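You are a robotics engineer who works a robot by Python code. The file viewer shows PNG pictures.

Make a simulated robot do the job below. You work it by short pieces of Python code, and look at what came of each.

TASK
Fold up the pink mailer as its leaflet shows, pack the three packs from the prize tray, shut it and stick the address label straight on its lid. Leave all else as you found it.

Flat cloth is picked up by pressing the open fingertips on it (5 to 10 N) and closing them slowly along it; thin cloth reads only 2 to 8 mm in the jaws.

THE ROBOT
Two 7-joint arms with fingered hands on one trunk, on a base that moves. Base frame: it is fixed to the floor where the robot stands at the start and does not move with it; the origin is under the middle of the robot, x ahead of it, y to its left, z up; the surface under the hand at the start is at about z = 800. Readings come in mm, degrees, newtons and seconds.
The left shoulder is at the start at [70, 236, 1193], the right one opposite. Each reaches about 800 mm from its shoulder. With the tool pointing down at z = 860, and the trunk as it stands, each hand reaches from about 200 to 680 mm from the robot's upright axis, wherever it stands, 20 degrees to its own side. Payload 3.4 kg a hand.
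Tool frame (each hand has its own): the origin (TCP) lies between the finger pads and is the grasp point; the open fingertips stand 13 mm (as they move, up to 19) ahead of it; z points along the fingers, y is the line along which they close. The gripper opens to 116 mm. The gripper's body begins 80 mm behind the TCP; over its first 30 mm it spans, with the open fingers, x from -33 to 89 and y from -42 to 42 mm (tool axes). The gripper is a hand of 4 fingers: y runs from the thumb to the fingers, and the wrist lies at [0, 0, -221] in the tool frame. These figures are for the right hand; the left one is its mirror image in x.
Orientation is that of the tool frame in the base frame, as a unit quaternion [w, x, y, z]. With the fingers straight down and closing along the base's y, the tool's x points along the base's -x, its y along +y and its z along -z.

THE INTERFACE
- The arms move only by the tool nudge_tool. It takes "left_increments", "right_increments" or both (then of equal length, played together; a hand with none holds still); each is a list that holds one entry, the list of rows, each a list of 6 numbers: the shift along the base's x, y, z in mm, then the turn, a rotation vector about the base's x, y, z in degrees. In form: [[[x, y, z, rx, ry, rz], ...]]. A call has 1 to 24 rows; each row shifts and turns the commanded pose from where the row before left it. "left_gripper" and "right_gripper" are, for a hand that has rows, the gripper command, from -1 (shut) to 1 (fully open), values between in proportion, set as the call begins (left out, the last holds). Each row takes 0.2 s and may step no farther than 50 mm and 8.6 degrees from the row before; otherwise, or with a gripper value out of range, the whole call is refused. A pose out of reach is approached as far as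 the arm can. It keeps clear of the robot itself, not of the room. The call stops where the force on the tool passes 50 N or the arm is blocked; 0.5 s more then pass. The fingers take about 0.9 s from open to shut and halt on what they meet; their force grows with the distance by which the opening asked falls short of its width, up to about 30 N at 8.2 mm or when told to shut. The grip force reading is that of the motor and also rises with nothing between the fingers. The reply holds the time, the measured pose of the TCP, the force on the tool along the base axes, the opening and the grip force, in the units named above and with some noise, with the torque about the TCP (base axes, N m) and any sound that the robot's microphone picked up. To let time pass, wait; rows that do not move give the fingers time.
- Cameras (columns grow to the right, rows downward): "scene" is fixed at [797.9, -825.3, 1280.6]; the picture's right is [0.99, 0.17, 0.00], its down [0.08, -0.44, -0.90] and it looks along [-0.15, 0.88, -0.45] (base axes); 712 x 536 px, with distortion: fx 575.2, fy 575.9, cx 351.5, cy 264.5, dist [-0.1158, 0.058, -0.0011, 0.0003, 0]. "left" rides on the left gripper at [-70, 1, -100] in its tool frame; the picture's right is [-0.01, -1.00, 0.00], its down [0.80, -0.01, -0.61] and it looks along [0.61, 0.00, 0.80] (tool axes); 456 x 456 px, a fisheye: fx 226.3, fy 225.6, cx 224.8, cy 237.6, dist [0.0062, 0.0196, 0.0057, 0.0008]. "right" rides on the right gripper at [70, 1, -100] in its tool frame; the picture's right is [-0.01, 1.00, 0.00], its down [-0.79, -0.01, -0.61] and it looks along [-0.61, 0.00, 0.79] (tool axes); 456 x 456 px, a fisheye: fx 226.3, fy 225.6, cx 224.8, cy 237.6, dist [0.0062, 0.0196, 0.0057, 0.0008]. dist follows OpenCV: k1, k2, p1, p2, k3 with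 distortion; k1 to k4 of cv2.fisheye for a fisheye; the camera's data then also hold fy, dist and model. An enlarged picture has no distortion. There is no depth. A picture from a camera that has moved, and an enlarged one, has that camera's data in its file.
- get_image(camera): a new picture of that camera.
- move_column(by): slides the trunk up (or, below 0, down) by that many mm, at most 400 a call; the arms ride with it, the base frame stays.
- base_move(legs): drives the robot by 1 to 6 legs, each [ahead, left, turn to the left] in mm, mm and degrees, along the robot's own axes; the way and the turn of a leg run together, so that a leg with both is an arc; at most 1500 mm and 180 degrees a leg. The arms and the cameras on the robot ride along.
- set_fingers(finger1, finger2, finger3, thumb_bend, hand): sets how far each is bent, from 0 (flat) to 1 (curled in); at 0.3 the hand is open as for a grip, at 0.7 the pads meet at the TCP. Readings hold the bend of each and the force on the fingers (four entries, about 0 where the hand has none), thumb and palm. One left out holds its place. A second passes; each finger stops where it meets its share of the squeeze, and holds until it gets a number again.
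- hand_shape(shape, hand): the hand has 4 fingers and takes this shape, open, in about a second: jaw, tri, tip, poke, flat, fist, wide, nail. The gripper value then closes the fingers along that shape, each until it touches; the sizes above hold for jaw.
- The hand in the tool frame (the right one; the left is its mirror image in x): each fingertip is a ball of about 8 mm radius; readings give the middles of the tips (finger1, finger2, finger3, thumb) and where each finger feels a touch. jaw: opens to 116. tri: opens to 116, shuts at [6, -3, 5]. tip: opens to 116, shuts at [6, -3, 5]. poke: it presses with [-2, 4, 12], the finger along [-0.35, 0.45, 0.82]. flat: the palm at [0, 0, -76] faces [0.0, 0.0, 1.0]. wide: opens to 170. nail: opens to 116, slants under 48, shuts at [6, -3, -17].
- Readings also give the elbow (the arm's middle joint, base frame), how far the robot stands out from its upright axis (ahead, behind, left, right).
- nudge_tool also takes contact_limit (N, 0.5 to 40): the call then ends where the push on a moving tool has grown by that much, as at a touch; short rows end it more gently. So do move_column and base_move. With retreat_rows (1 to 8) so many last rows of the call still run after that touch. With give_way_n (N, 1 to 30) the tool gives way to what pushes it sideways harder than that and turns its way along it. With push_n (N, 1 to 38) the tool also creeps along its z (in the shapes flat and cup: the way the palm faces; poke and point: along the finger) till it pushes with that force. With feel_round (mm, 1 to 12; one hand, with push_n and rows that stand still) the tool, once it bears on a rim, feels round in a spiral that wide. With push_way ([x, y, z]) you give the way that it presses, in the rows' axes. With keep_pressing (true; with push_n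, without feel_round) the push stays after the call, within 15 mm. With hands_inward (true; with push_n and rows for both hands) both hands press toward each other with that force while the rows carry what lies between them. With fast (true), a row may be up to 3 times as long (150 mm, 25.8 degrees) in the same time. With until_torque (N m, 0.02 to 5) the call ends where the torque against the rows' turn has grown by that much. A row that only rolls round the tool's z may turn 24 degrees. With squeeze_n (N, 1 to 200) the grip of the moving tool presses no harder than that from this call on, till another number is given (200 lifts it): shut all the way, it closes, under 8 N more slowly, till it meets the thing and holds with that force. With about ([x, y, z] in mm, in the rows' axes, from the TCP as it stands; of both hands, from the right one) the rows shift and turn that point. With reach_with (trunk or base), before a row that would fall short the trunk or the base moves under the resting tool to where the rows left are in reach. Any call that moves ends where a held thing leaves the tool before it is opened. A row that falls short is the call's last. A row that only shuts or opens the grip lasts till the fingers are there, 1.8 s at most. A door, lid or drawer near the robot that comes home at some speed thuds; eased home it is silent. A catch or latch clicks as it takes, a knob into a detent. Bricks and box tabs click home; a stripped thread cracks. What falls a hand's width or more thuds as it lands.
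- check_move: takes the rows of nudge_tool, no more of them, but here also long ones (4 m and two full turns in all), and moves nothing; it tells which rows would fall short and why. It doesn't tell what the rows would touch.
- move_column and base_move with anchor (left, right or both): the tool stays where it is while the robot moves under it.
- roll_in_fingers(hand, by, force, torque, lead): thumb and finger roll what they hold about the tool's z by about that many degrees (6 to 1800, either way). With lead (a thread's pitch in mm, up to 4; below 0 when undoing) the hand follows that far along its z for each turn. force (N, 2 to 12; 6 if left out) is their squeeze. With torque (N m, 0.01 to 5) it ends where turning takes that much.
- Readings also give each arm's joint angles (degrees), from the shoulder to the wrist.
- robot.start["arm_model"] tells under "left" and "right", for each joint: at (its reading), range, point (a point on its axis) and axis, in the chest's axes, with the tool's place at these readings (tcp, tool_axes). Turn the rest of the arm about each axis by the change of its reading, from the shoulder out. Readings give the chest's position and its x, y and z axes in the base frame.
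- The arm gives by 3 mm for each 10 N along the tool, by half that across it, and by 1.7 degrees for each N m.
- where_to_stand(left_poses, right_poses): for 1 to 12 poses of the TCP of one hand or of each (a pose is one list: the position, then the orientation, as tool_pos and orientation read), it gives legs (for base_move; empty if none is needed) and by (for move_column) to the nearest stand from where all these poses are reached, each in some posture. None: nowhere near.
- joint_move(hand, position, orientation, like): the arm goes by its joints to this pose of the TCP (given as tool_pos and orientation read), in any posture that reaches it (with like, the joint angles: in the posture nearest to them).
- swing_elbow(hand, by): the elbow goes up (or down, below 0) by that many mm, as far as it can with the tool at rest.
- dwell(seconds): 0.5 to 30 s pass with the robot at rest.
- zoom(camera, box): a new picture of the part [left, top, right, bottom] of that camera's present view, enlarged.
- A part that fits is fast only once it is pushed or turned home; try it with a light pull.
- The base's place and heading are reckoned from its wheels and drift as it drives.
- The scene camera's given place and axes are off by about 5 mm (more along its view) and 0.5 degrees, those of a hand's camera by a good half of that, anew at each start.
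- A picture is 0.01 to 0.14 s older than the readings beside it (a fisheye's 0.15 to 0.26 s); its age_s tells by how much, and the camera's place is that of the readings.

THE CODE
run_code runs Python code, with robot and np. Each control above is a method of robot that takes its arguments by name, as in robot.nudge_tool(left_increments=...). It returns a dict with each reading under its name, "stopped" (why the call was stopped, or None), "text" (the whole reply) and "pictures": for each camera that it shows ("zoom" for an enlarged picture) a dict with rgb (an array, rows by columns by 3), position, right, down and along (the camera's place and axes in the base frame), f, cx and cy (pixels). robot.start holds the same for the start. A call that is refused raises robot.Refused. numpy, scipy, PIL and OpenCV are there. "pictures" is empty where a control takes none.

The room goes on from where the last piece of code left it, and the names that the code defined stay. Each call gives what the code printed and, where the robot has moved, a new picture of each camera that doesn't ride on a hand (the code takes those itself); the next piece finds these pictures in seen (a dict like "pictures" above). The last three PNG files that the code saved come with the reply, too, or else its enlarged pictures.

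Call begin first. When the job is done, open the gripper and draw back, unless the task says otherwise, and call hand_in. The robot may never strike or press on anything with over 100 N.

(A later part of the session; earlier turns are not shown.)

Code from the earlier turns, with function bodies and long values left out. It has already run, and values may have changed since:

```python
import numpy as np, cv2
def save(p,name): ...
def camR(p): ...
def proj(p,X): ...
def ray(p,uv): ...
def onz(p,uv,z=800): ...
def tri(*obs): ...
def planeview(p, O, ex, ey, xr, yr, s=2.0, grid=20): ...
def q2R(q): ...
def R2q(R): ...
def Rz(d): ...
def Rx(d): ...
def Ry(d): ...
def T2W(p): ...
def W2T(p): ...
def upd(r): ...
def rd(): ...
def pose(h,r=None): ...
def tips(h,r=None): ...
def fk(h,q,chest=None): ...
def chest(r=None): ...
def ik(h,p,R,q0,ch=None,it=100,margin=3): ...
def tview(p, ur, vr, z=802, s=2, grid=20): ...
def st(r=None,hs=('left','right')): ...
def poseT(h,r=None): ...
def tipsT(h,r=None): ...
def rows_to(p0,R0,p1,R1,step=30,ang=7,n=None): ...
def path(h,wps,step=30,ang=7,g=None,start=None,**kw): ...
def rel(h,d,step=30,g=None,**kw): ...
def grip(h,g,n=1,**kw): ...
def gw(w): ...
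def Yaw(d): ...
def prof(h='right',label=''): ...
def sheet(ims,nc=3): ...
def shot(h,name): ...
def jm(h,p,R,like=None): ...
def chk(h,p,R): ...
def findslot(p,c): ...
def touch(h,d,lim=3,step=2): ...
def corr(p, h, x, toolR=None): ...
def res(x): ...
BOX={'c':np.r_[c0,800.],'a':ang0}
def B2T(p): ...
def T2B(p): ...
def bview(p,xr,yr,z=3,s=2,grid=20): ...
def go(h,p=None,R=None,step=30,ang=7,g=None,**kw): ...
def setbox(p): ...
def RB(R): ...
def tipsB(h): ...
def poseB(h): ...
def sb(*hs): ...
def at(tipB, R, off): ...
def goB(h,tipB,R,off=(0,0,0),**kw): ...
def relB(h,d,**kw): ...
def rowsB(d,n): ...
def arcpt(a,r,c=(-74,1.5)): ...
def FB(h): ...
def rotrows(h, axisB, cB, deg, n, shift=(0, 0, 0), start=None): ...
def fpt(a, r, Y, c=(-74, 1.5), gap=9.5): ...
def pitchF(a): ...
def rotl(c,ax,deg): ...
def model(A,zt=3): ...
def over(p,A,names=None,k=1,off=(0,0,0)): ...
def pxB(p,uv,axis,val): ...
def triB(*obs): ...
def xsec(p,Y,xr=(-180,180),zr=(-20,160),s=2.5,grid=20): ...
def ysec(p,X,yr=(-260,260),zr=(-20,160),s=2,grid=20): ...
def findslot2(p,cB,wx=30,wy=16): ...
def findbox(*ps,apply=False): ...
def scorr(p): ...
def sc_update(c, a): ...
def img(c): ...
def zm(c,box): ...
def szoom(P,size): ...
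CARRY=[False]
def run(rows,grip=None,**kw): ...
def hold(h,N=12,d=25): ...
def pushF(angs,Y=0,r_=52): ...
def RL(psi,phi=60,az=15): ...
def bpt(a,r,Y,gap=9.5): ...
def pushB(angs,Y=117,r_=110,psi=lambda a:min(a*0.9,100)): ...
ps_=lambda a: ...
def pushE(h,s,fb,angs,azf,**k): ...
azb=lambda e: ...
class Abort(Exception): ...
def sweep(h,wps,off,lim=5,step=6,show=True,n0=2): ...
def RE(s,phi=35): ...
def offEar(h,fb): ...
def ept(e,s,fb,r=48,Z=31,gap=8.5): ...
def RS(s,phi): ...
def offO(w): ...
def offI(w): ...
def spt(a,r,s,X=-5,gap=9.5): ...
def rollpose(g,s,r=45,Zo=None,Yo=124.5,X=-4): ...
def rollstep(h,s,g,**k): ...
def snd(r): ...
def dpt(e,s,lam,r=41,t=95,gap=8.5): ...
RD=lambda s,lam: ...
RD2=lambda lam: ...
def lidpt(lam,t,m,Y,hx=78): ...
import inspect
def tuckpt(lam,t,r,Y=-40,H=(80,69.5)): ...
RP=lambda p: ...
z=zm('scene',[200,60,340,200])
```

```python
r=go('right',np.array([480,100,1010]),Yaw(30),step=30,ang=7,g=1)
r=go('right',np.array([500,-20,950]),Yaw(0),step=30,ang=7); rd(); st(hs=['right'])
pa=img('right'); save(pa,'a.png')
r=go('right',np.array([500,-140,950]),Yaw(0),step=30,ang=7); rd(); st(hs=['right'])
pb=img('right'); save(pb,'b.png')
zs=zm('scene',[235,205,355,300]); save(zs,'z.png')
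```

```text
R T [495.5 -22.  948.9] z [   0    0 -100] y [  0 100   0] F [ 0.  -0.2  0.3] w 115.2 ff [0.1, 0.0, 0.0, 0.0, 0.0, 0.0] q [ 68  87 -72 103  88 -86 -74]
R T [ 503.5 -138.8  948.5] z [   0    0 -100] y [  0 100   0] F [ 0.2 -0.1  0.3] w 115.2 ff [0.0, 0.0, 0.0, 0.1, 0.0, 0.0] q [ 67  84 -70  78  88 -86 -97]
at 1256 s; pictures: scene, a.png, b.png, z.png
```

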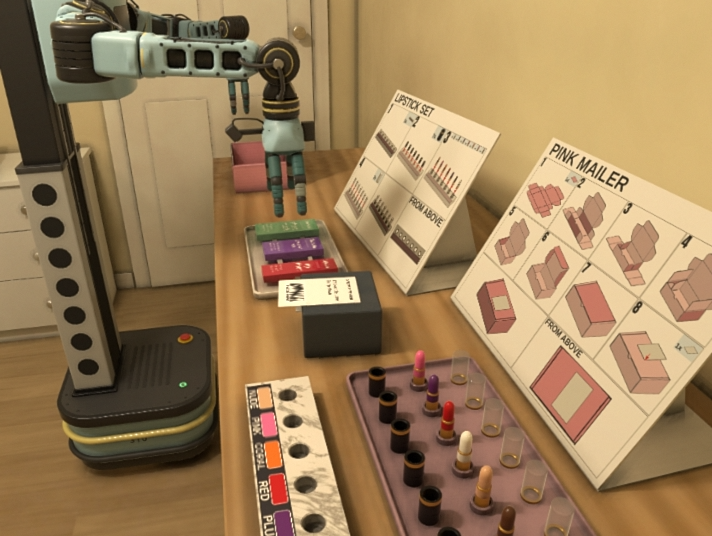

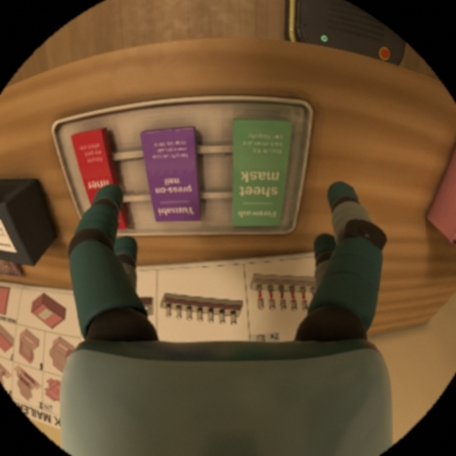

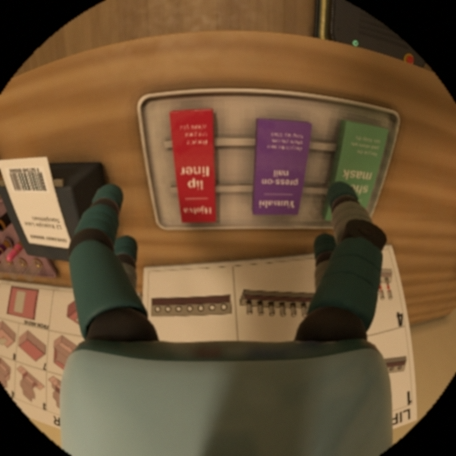

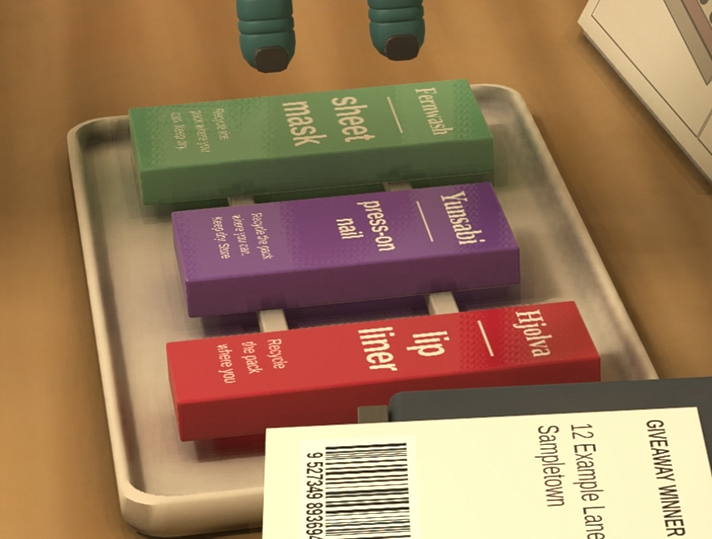

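```python
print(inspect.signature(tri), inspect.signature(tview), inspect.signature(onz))
obs={'g':[((130,108),pa,(292,121)),((469,80),pa,(280,227)),((494,139),pa,(232,225)),((141,177),pa,(234,120))],
'p':[((172,212),pb,(311,122)),((493,181),pb,(297,214)),((520,253),pb,(253,213)),((187,289),pb,(257,119))],
'r':[((166,342),pb,(213,109)),((572,301),pb,(216,221)),((599,354),pb,(183,222)),((177,405),pb,(170,111))]}
for k,v in obs.items():
    for uz,p,uv in v:
        print(k,tri((zs,uz),(p,uv)))
```

```text
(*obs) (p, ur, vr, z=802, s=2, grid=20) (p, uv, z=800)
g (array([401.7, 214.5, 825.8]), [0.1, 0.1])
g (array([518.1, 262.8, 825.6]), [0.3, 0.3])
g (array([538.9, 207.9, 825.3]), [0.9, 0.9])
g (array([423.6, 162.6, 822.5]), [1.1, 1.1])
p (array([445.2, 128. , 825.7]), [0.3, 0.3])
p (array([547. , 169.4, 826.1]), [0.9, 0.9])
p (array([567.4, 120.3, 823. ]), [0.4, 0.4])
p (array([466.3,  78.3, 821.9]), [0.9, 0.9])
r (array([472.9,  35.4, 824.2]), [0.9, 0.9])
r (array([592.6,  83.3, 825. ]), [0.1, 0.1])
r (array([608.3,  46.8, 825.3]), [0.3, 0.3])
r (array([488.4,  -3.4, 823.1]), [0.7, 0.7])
at 1256 s; pictures: none, as the robot has not moved
```

```python
for k,v in obs.items():
    P=np.array([W2T(tri((zs,uz),(p,uv))[0]) for uz,p,uv in v]); print(k,P.round(1).tolist())
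save(tview(pa,(420,620),(-130,90),z=825,s=3),'a.png')
save(tview(pb,(420,620),(-240,-20),z=825,s=3),'b.png')
# pack thickness from the scene zoom
for k,top,bot in [('g',(141,177),(143,205)),('p',(187,289),(188,317)),('r',(177,405),(180,441))]:
    P=onz(zs,top,825); o,d=zs['position'],None
    zz=[(np.linalg.norm(np.array(proj(zs,np.array([P[0],P[1],z]))).ravel()[:2]-bot),z) for z in np.arange(795,825,0.5)]
    print(k,W2T(P).round(1),min(zz))
```

```text
g [[453.2, 44.4, 825.8], [579.3, 44.5, 825.6], [577.4, -14.1, 825.3], [453.6, -11.9, 822.5]]
p [[460.3, -52.1, 825.7], [570.2, -52.9, 826.1], [570.2, -106.0, 823.0], [460.8, -106.1, 821.9]]
r [[450.5, -148.3, 824.2], [579.4, -149.8, 825.0], [579.9, -189.6, 825.3], [449.9, -190.0, 823.1]]
g [452.2 -18.1 825. ] (np.float64(0.5891964074841163), np.float64(814.5))
p [ 459.5 -112.8  825. ] (np.float64(1.1216732494611588), np.float64(815.0))
r [ 449.  -193.7  825. ] (np.float64(0.48532084702024086), np.float64(812.5))
at 1256 s; pictures: a.png, b.png
```

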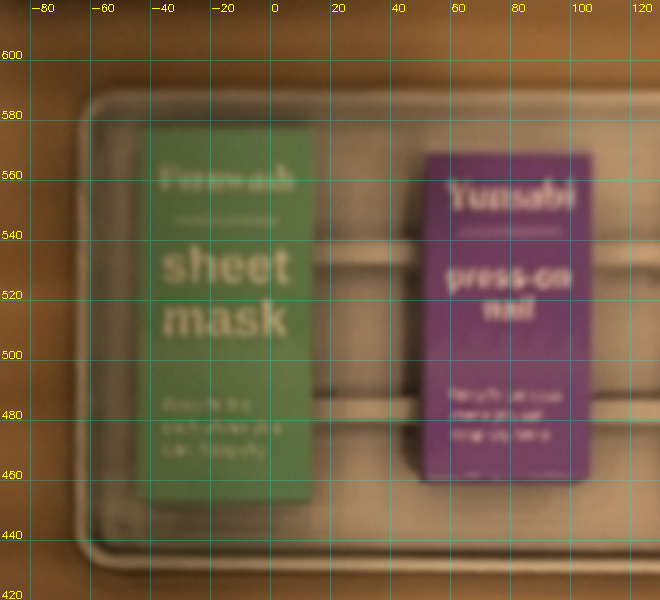

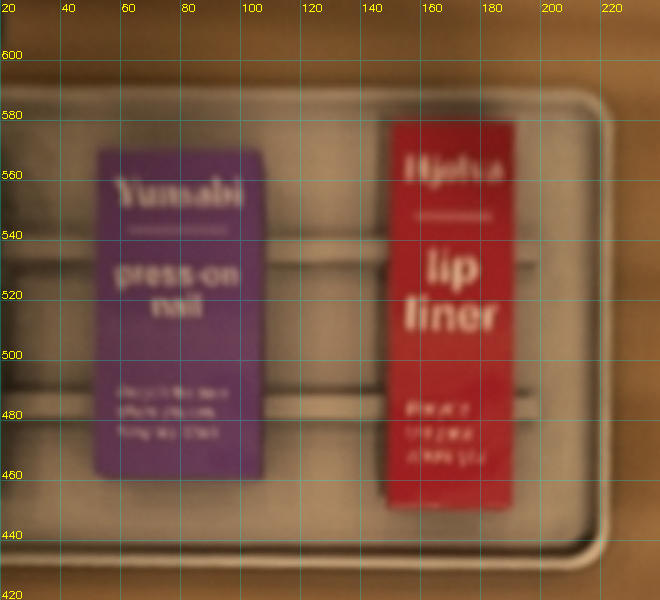

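```python
PK={'g':dict(c=(515.3,15.2),L=125.5,W=58.5),'p':dict(c=(515,-79.7),L=110,W=55.5),'r':dict(c=(515,-170.2),L=129.5,W=41)}
def settle(h,p,R,n=2,**kw):
    for i in range(n):
        r=go(h,np.array(p,float),R,**kw); rd()
        q=poseT(h)[0]
        if np.linalg.norm(q-np.array(p))<1.0: break
    return r
r=go('right',np.array([509.5,15.2,900]),Yaw(0),step=30,g=gw(72))
r=settle('right',[509.5,15.2,850],Yaw(0),step=15); st(hs=['right']); print(tipsT('right').round(1))
p=img('right'); save(p,'a.png'); save(tview(p,(430,600),(-60,90),z=825,s=3),'b.png')
save(zm('scene',[235,180,355,275]),'z.png')
```

```text
R T [509.   13.3 850.4] z [   0    0 -100] y [  0 100   0] F [ 0.5 -1.   0.3] w 72.5 ff [0.1, 0.0, 0.0, 0.0, 0.0, 0.1] q [ 60  78 -80  99  81 -72 -68]
[[490.3  57.8 845.3]
 [528.1  57.3 846.2]
 [528.4 -30.7 845.1]
 [490.5 -30.4 844.9]]
at 1260 s; pictures: scene, a.png, b.png, z.png
```

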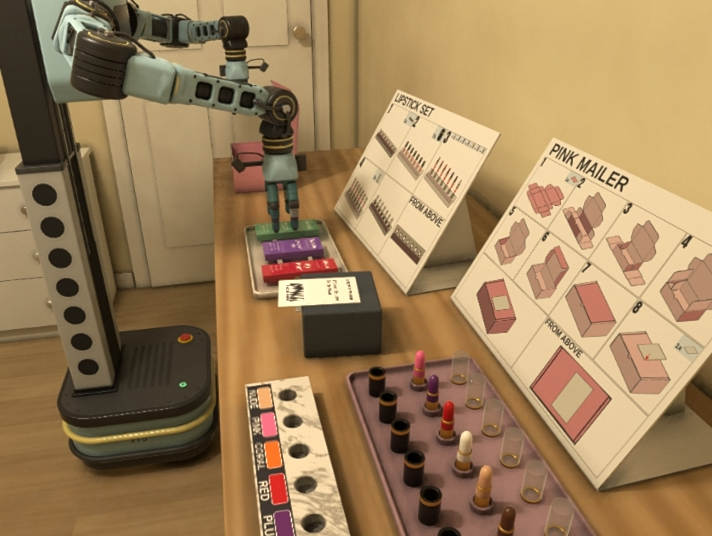

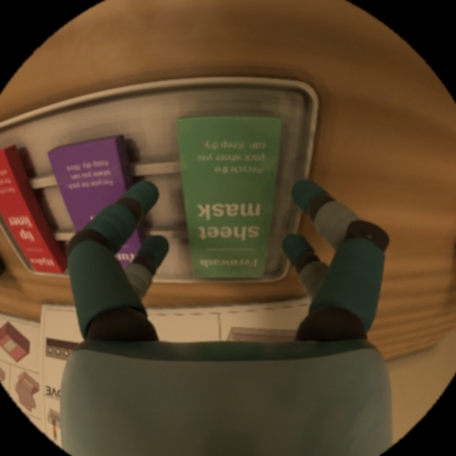

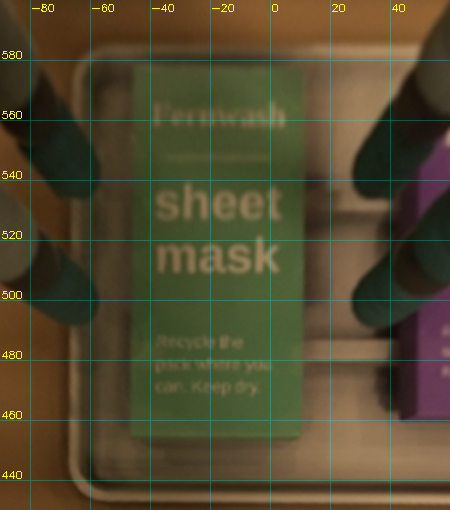

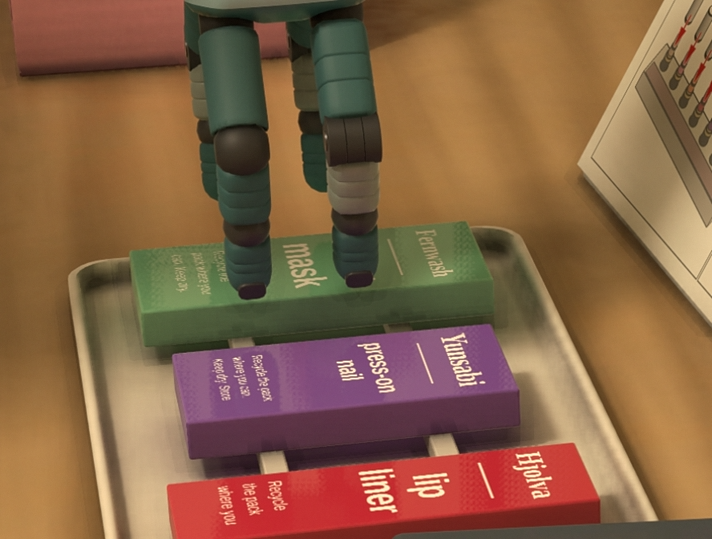

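```python
r=settle('right',[514,18,840],Yaw(0),step=10); st(hs=['right'])
r=go('right',np.array([514,18,823.5]),Yaw(0),step=3,contact_limit=2.5); print(r['stopped']); rd(); st(hs=['right']); print(tipsT('right').round(1))
save(img('right'),'a.png')
save(zm('scene',[245,200,335,268]),'z.png')
```

```text
R T [512.1  18.9 840. ] z [   0    0 -100] y [  0 100   0] F [ 0.1 -0.2  0.3] w 72.5 ff [0.0, 0.1, 0.1, 0.0, 0.1, 0.0] q [ 60  76 -80  97  80 -72 -68]
STOP: stopped in row 6 (right hand): the force on the tool changed by as muc
stopped in row 6 (right hand): the force on the tool changed by as much as was asked; the commanded pose now lies on the row's line, as far along as the tool got
R T [514.8  15.6 825.6] z [   0    0 -100] y [  0 100   0] F [-0.8 -0.2  0.2] w 72.6 ff [0.0, 0.0, 0.0, 0.0, 0.0, 0.0] q [ 58  75 -80  95  79 -70 -68]
[[496.2  60.  820.3]
 [534.   59.5 821.1]
 [534.3 -28.5 820.4]
 [495.8 -28.8 820.5]]
at 1265 s; pictures: scene, a.png, z.png
```

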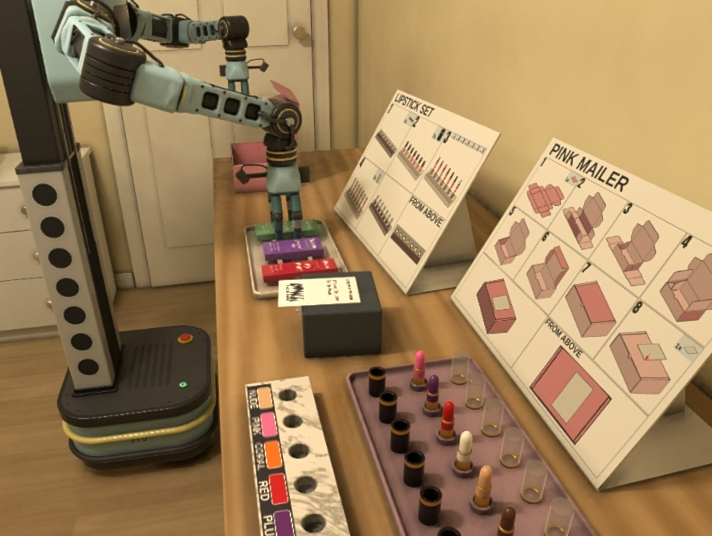

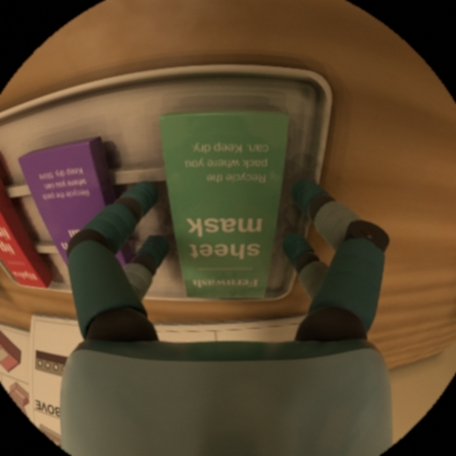

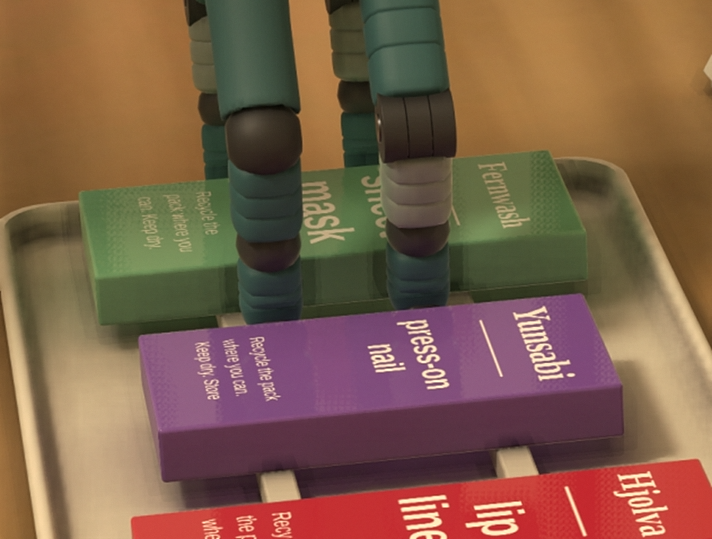

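```python
r=grip('right',gw(62),n=2); 
r=grip('right',-1,n=4,squeeze_n=12); st(hs=['right']); print(tipsT('right').round(1))
CARRY[0]=True
r=rel('right',(0,0,12),step=3); rd(); st(hs=['right'])
save(zm('scene',[245,195,335,263]),'z.png')
r=rel('right',(0,0,60),step=10); rd(); st(hs=['right'])
save(img('right'),'a.png')
```

```text
R T [514.9  15.7 825.5] z [   0    0 -100] y [  0 100   0] F [ 0.1  0.6 -0.4] w 52.0 ff [10.5, 10.3, 10.2, 0.0, 10.4, 0.1] q [ 58  75 -80  95  79 -70 -68]
  >> None ['right_touch: [[19.0, 29.0, 3.9], [-18.8, 28.9, 4.2], [-19.3, -28.5, 4.0], [19.2, -29.0, 3.9]]']
[[495.7  49.9 821.7]
 [533.5  50.6 821.2]
 [533.  -18.7 821. ]
 [496.1 -18.3 821.9]]
R T [515.4  17.2 838.4] z [   0    0 -100] y [  0 100   0] F [-0.1  1.  -0.9] w 52.2 ff [10.4, 10.3, 10.1, 0.0, 10.4, 0.0] q [ 59  75 -80  96  80 -72 -68]
  >> None ['right_touch: [[18.5, 28.8, 3.7], [-18.9, 28.9, 4.6], [-18.7, -28.5, 4.0], [19.7, -29.0, 3.9]]']
R T [516.4  16.1 895.9] z [   0    0 -100] y [  0 100   0] F [ 1.   0.  -0.5] w 52.2 ff [10.4, 10.3, 10.1, 0.0, 10.5, 0.0] q [ 63  79 -75 101  83 -80 -68]
  >> None ['right_touch: [[18.8, 28.7, 4.2], [-18.3, 28.2, 3.5], [-19.3, -29.1, 3.5], [18.4, -29.0, 3.7]]']
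at 1272 s; pictures: scene, z.png, a.png
```

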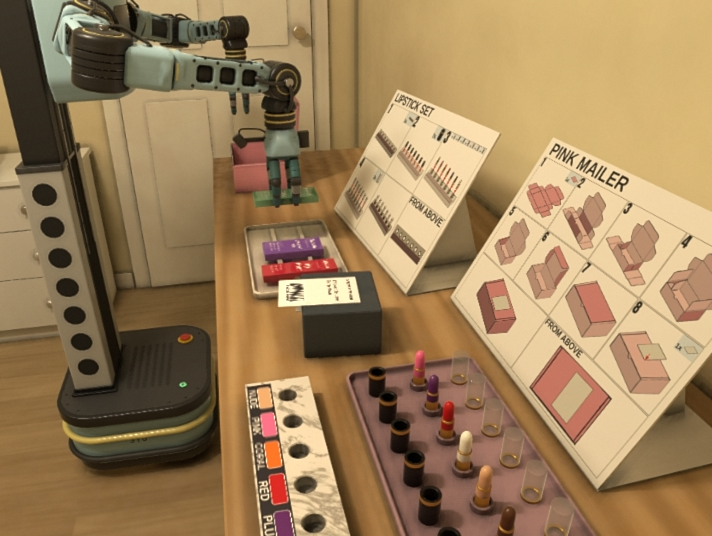

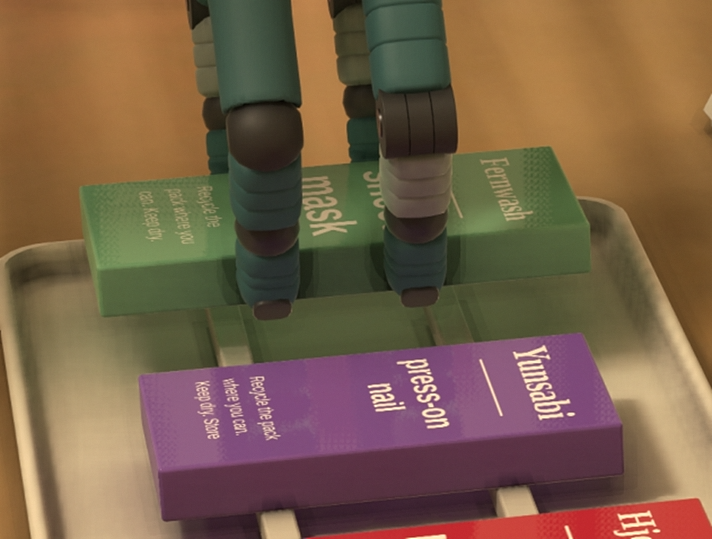

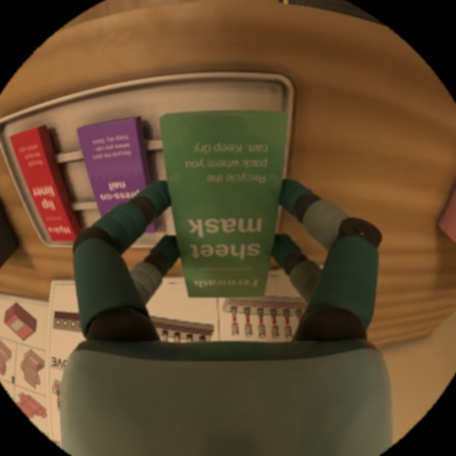

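```python
r=go('right',np.array([460,120,920]),Yaw(0),step=25)
r=go('right',np.array([440,300,920]),Yaw(0),step=25); rd(); pa=img('right'); 
r=go('right',np.array([440,440,920]),Yaw(0),step=25); rd(); st(hs=['right'])
pb=img('right'); save(pb,'a.png')
save(bview(pb,(-110,110),(-140,140),z=69.5,s=2.5),'b.png')
pl=img('left'); save(bview(pl,(-110,110),(-140,140),z=69.5,s=2.5),'c.png')
```

```text
R T [437.7 439.7 921. ] z [   0    0 -100] y [ -1 100   0] F [-0.1 -0.6 -0.5] w 51.9 ff [10.4, 10.3, 10.1, 0.1, 10.5, 0.0] q [ 68  18 -82 110  71 -98  -1]
  >> None ['right_touch: [[18.7, 29.1, 3.7], [-18.6, 28.9, 4.0], [-18.6, -28.2, 3.8], [19.4, -29.5, 4.2]]']
at 1279 s; pictures: scene, a.png, b.png, c.png
```

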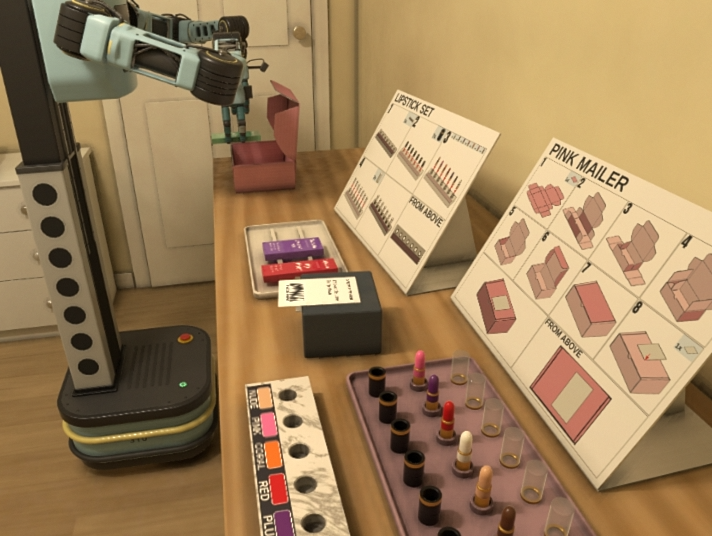

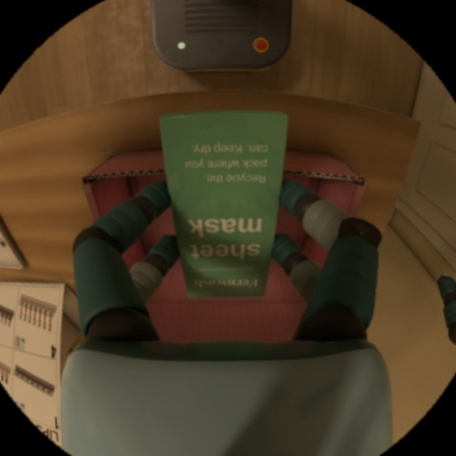

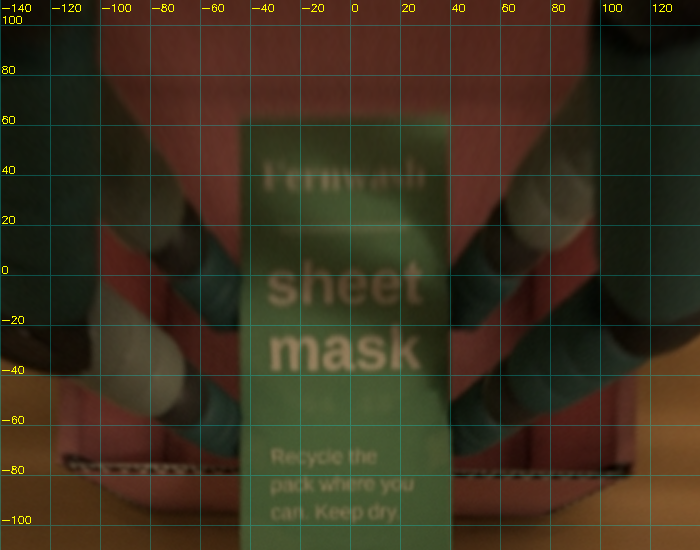

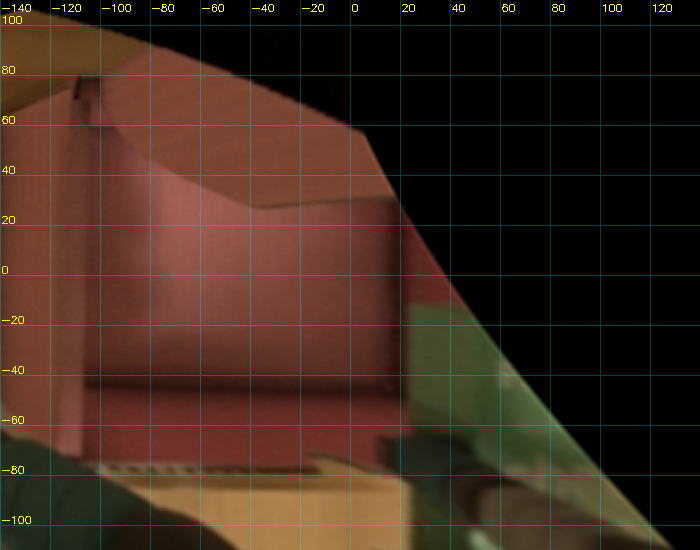

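```python
print(BOX, B2T(np.array([0,100,0.])))
BOX['c']=np.array(BOX['c'],float)+np.array([-1.5,1,0][:len(BOX['c'])]); BOX['a']=-1.0
print(BOX, B2T(np.array([0,100,0.])))
r=goB('right',(-55,36,105),Yaw(0),step=20)
r=goB('right',(-1,36,98),Yaw(0),step=8,contact_limit=2.5); print(r['stopped']); rd(); sb('right')
z=zm('scene',[200,50,340,200]); save(z,'z.png')
p=img('right'); save(p,'a.png')
```

```text
{'c': array([502.6, 439.9, 800. ]), 'a': np.float64(-0.03279612985890901)} [502.7 539.9 800. ]
{'c': array([501.1, 440.9, 800. ]), 'a': -1.0} [502.9 540.9 800. ]
None
R B [-1.6 36.6 96.9] z [   1    1 -100] F [-0.2 -1.1 -0.3] w 51.9 ff [10.4, 10.3, 10.2, 0.0, 10.5] tips [[-21, 71, 93], [17, 72, 93], [16, 2, 92], [-20, 3, 93]]
at 1283 s; pictures: scene, z.png, a.png
```

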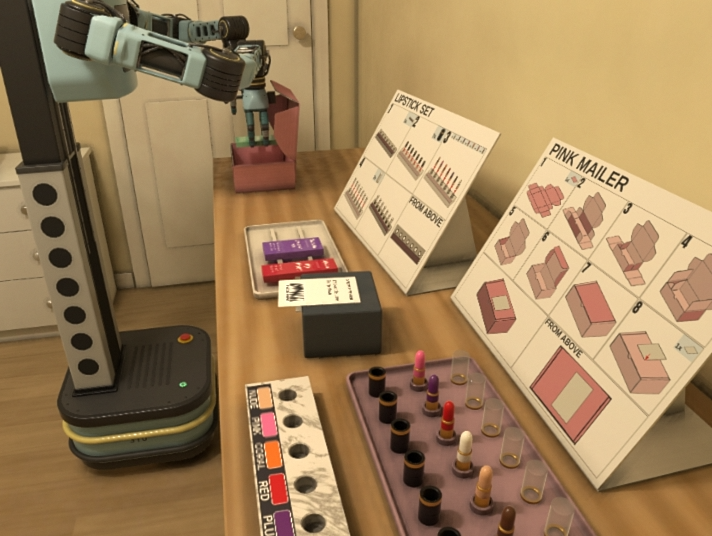

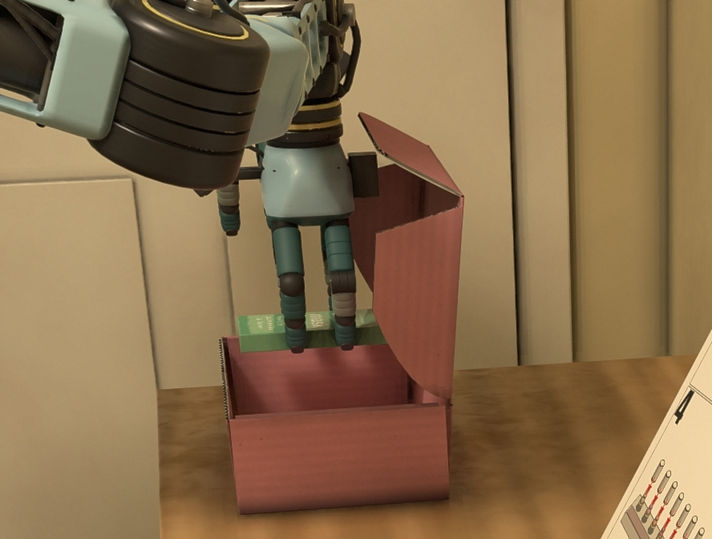

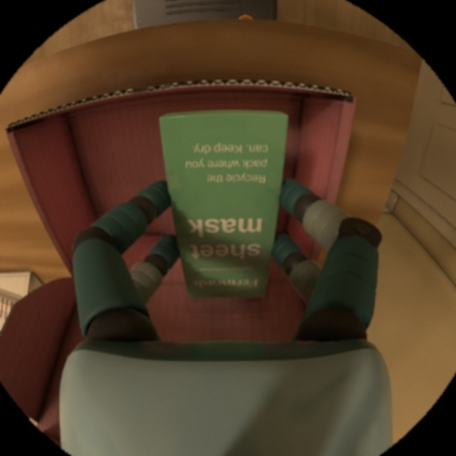

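```python
r=goB('right',(0,38,45),Yaw(0),step=6,contact_limit=2.5); print(r['stopped']); rd(); sb('right')
p=img('right'); save(p,'a.png')
if not r['stopped']:
    r=goB('right',(0,38,12),Yaw(0),step=3,contact_limit=2.5); print(r['stopped']); rd(); sb('right')
z=zm('scene',[200,50,340,200]); save(z,'z.png')
p=img('right'); save(p,'b.png')
```

```text
None
R B [-0.1 35.7 46. ] z [   0    0 -100] F [ 0.3 -0.6 -0.4] w 51.9 ff [10.3, 10.3, 10.1, 0.0, 10.5] tips [[-19, 70, 42], [18, 71, 42], [18, 1, 42], [-19, 2, 42]]
STOP: stopped in row 12 (right hand): the force on the tool changed by as mu
stopped in row 12 (right hand): the force on the tool changed by as much as was asked; the commanded pose now lies on the row's line, as far along as the tool got
R B [ 0.3 39.3 16.4] z [   0    0 -100] F [-0.1  0.4 -1.2] w 52.3 ff [10.8, 11.0, 11.2, 0.0, 10.4] tips [[-19, 73, 13], [19, 74, 12], [19, 5, 12], [-18, 5, 11]]
at 1290 s; pictures: scene, a.png, z.png, b.png
```

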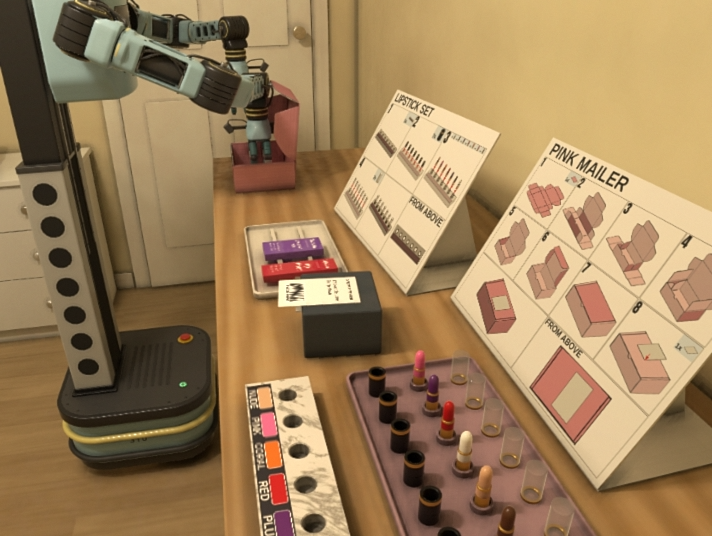

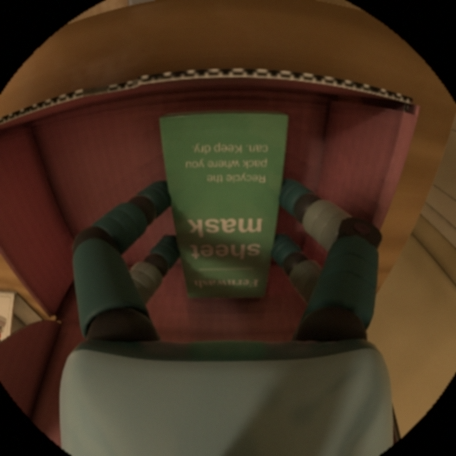

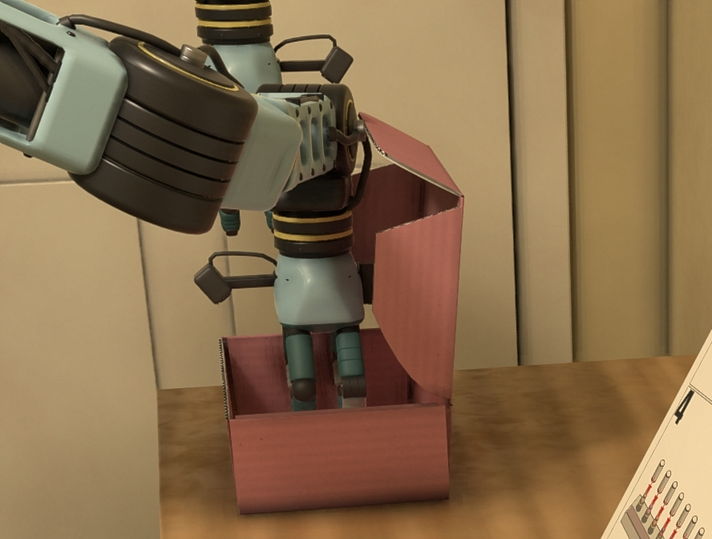

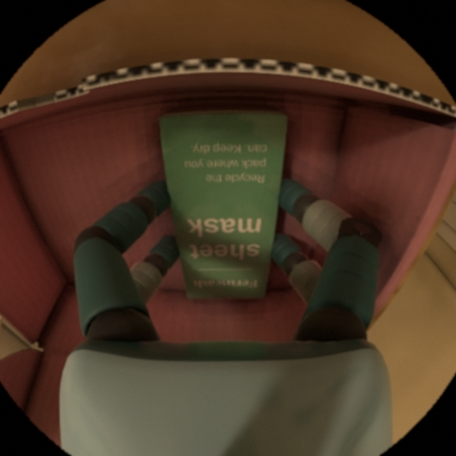

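```python
CARRY[0]=False
r=grip('right',gw(63),n=4,squeeze_n=200); sb('right'); print(snd(r))
r=goB('right',(-2,37,50),Yaw(0),step=6); 
r=goB('right',(-4,34,100),Yaw(0),step=10); rd()
p=img('right'); save(bview(p,(-110,110),(-140,140),z=14,s=2.5),'b.png')
r=goB('right',(-55,20,120),Yaw(0),step=15)
r=go('right',np.array([445,250,920]),Yaw(0),step=30,g=gw(70))
r=go('right',np.array([500,0,900]),Yaw(0),step=30)
r=settle('right',[514.5,-78,850],Yaw(0),step=20); st(hs=['right'])
p=img('right'); save(p,'a.png'); save(tview(p,(430,600),(-150,0),z=823,s=3),'c.png')
```

```text
R B [ 0.2 39.3 16.7] z [   0    0 -100] F [ 0.3 -1.2 -0.5] w 62.4 ff [0.0, 0.0, 0.0, 0.1, 0.0] tips [[-19, 78, 11], [19, 79, 13], [19, 0, 12], [-18, 0, 11]]
[]
!! off target right 6.0 0.4 [502.6   4.9 897.7]
R T [515.1 -77.9 849.1] z [   0    0 -100] y [  0 100   0] F [-0.3  1.2 -0.5] w 69.8 ff [0.0, 0.0, 0.0, 0.0, 0.0, 0.1] q [ 55  78 -72  82  85 -72 -86]
at 1305 s; pictures: scene, b.png, a.png, c.png
```

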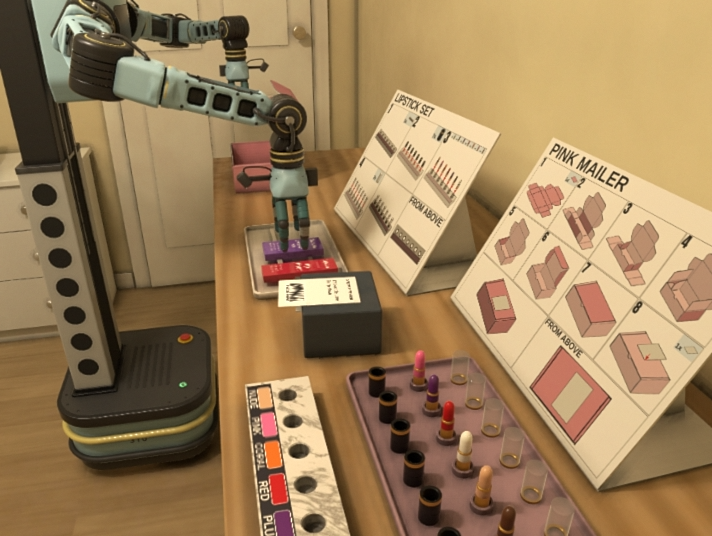

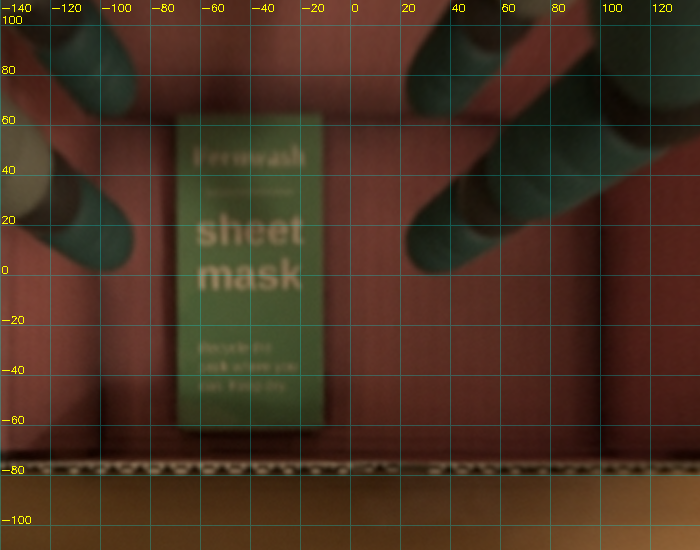

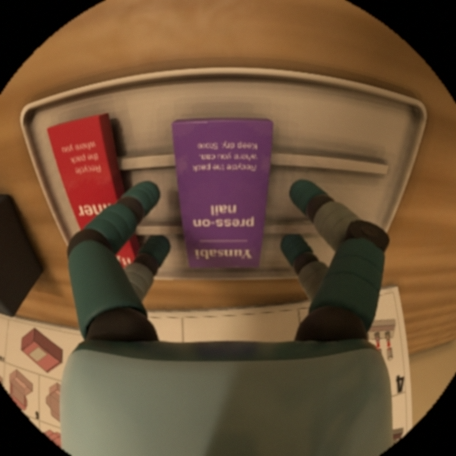

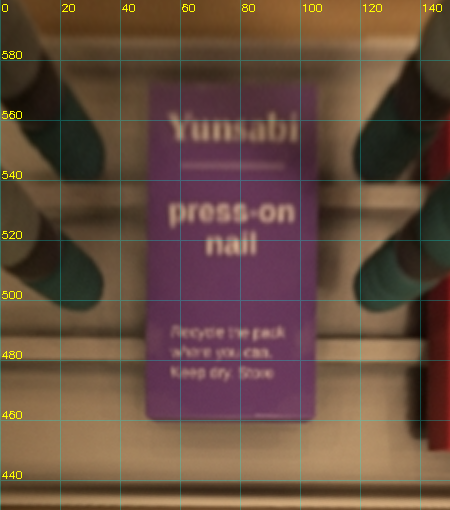

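```python
def pick(u,v,W,yaw=0,zt=824.5):
    R=Yaw(yaw)
    r=settle('right',[u,v,838],R,step=8)
    r=go('right',np.array([u,v,zt]),R,step=3,contact_limit=2.5); rd(); st(hs=['right'])
    r=grip('right',gw(W+3),n=2); 
    r=grip('right',-1,n=4,squeeze_n=12); st(hs=['right'])
    CARRY[0]=True
    r=rel('right',(0,0,12),step=3); rd()
    save(zm('scene',[245,205,345,280]),'z.png')
    r=rel('right',(0,0,65),step=10); rd(); st(hs=['right'])
    save(img('right'),'a.png')
pick(515.5,-77,56,yaw=-0.5)
```

```text
R T [515.4 -75.9 824.3] z [   0    1 -100] y [  0 100   1] F [-0.3 -0.7  0.2] w 69.8 ff [0.0, 0.1, 0.0, 0.1, 0.0, 0.0] q [ 56  76 -78  79  87 -68 -87]
R T [515.4 -75.9 824.3] z [   0    1 -100] y [  0 100   1] F [0.6 0.3 0.1] w 50.7 ff [9.2, 10.0, 9.6, 0.0, 9.7, 0.0] q [ 56  76 -78  79  87 -68 -87]
  >> None ['right_touch: [[18.9, 28.0, 4.4], [-18.6, 27.1, 3.8], [-19.4, -27.4, 5.1], [18.7, -28.0, 3.4]]']
R T [515.4 -76.8 902.7] z [   0    1 -100] y [  0 100   1] F [0.4 0.7 0. ] w 50.7 ff [9.1, 10.1, 9.5, 0.0, 9.7, 0.0] q [ 62  82 -72  86  87 -79 -86]
  >> None ['right_touch: [[18.9, 27.2, 3.9], [-18.8, 26.9, 3.9], [-19.4, -27.2, 4.6], [18.9, -27.9, 3.5]]']
at 1316 s; pictures: scene, z.png, a.png
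```

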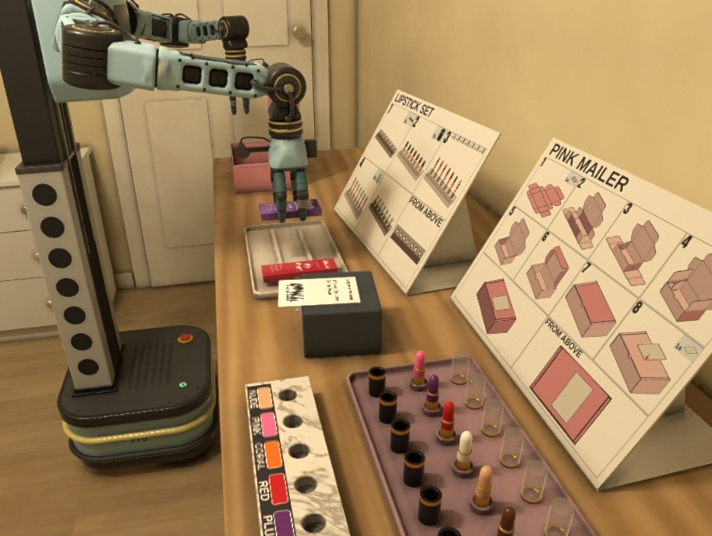

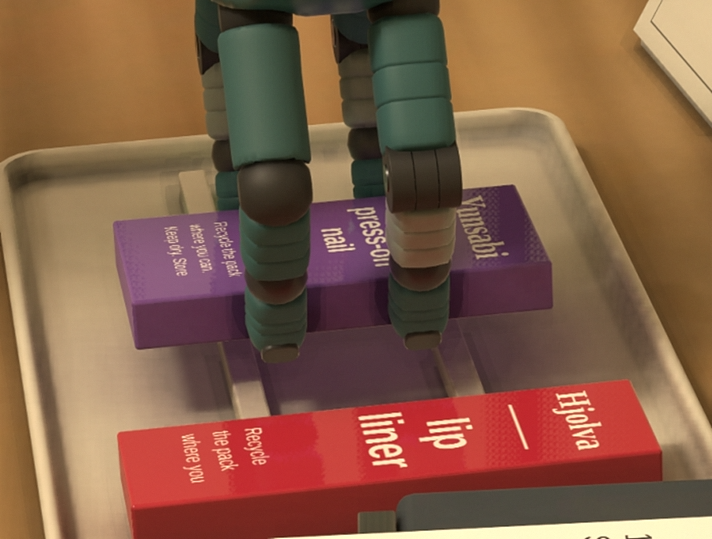

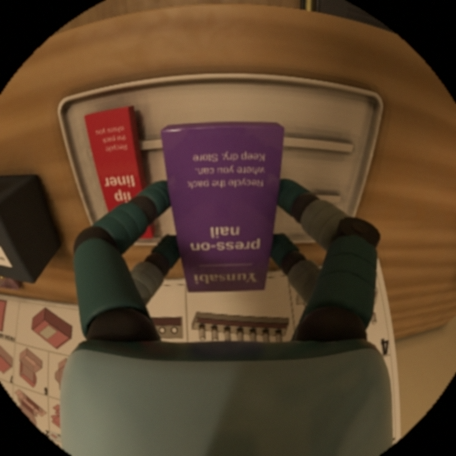

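```python
r=go('right',np.array([460,120,920]),Yaw(0),step=25)
r=go('right',np.array([440,300,920]),Yaw(0),step=25)
r=goB('right',(-55,-37,108),Yaw(0),step=20)
r=goB('right',(-1,-37,98),Yaw(0),step=8,contact_limit=2.5); rd(); sb('right')
r=goB('right',(0,-37,45),Yaw(0),step=6,contact_limit=2.5); rd(); sb('right')
p=img('right'); save(p,'a.png')
if not r['stopped']:
    r=goB('right',(0,-37,18),Yaw(0),step=3,contact_limit=2.5); rd(); sb('right')
z=zm('scene',[200,50,340,200]); save(z,'z.png')
p=img('right'); save(p,'b.png')
```

```text
R B [ -1.7 -36.7  98.9] z [   0   -1 -100] F [-0.5 -0.5 -0.2] w 50.4 ff [9.1, 10.8, 10.3, 0.0, 9.5] tips [[-21, -4, 95], [17, -4, 95], [17, -70, 94], [-20, -70, 95]]
R B [  0.2 -37.   44.4] z [   0    0 -100] F [-0.1 -0.2 -1.3] w 50.4 ff [9.1, 10.7, 10.4, 0.0, 9.4] tips [[-19, -5, 40], [20, -5, 41], [19, -71, 39], [-18, -70, 40]]
R B [ -0.6 -37.1  19.1] z [   0    0 -100] F [ 0.2 -0.1  0.2] w 50.4 ff [9.1, 10.7, 10.3, 0.0, 9.4] tips [[-20, -5, 15], [19, -5, 15], [18, -71, 14], [-19, -70, 15]]
at 1333 s; pictures: scene, a.png, z.png, b.png
```

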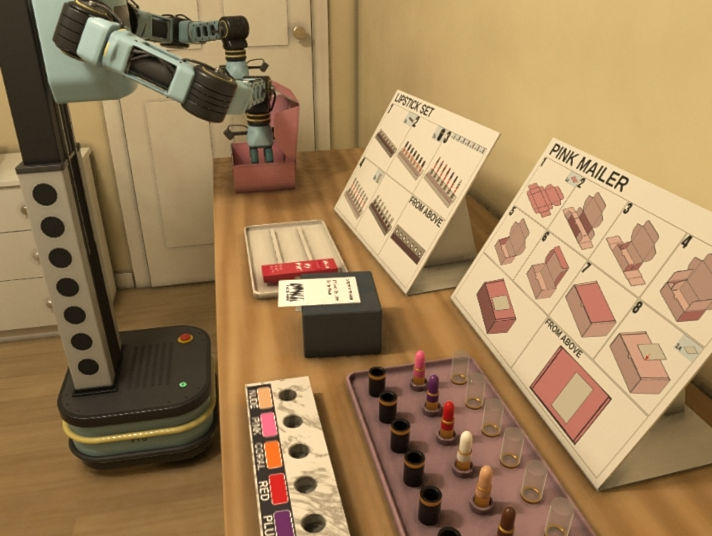

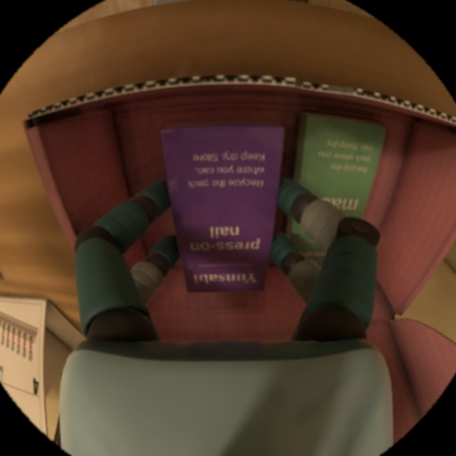

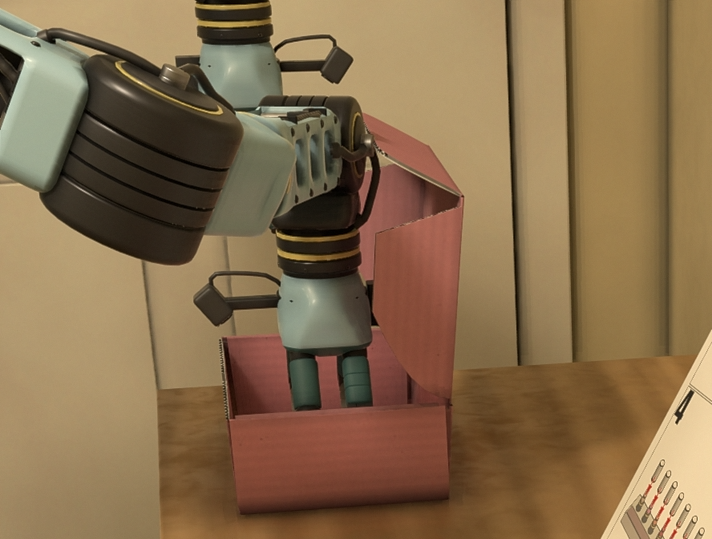

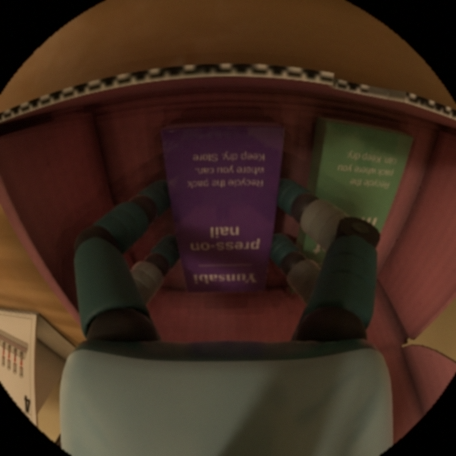

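```python
r=goB('right',(0,-35,17.3),Yaw(0),step=2,contact_limit=2.5); rd(); sb('right')
r=goB('right',(0,-12,17.3),Yaw(0),step=2.5,contact_limit=3); rd(); sb('right')
p=img('right'); save(p,'a.png'); save(bview(p,(-100,100),(-130,130),z=14,s=2.5),'b.png')
z=zm('scene',[200,50,340,200]); save(z,'z.png')
```

```text
R B [  0.4 -35.5  17. ] z [   0    0 -100] F [ 0.3 -1.4 -0.5] w 50.4 ff [9.0, 10.6, 10.3, 0.1, 9.3] tips [[-19, -3, 13], [20, -3, 13], [19, -69, 12], [-18, -69, 12]]
R B [  0.2 -13.7  16.7] z [   0    0 -100] F [ 0.6  0.4 -0.2] w 50.4 ff [9.4, 10.9, 10.6, 0.0, 9.4] tips [[-19, 19, 13], [19, 19, 13], [19, -47, 11], [-18, -47, 12]]
at 1337 s; pictures: scene, a.png, b.png, z.png
```

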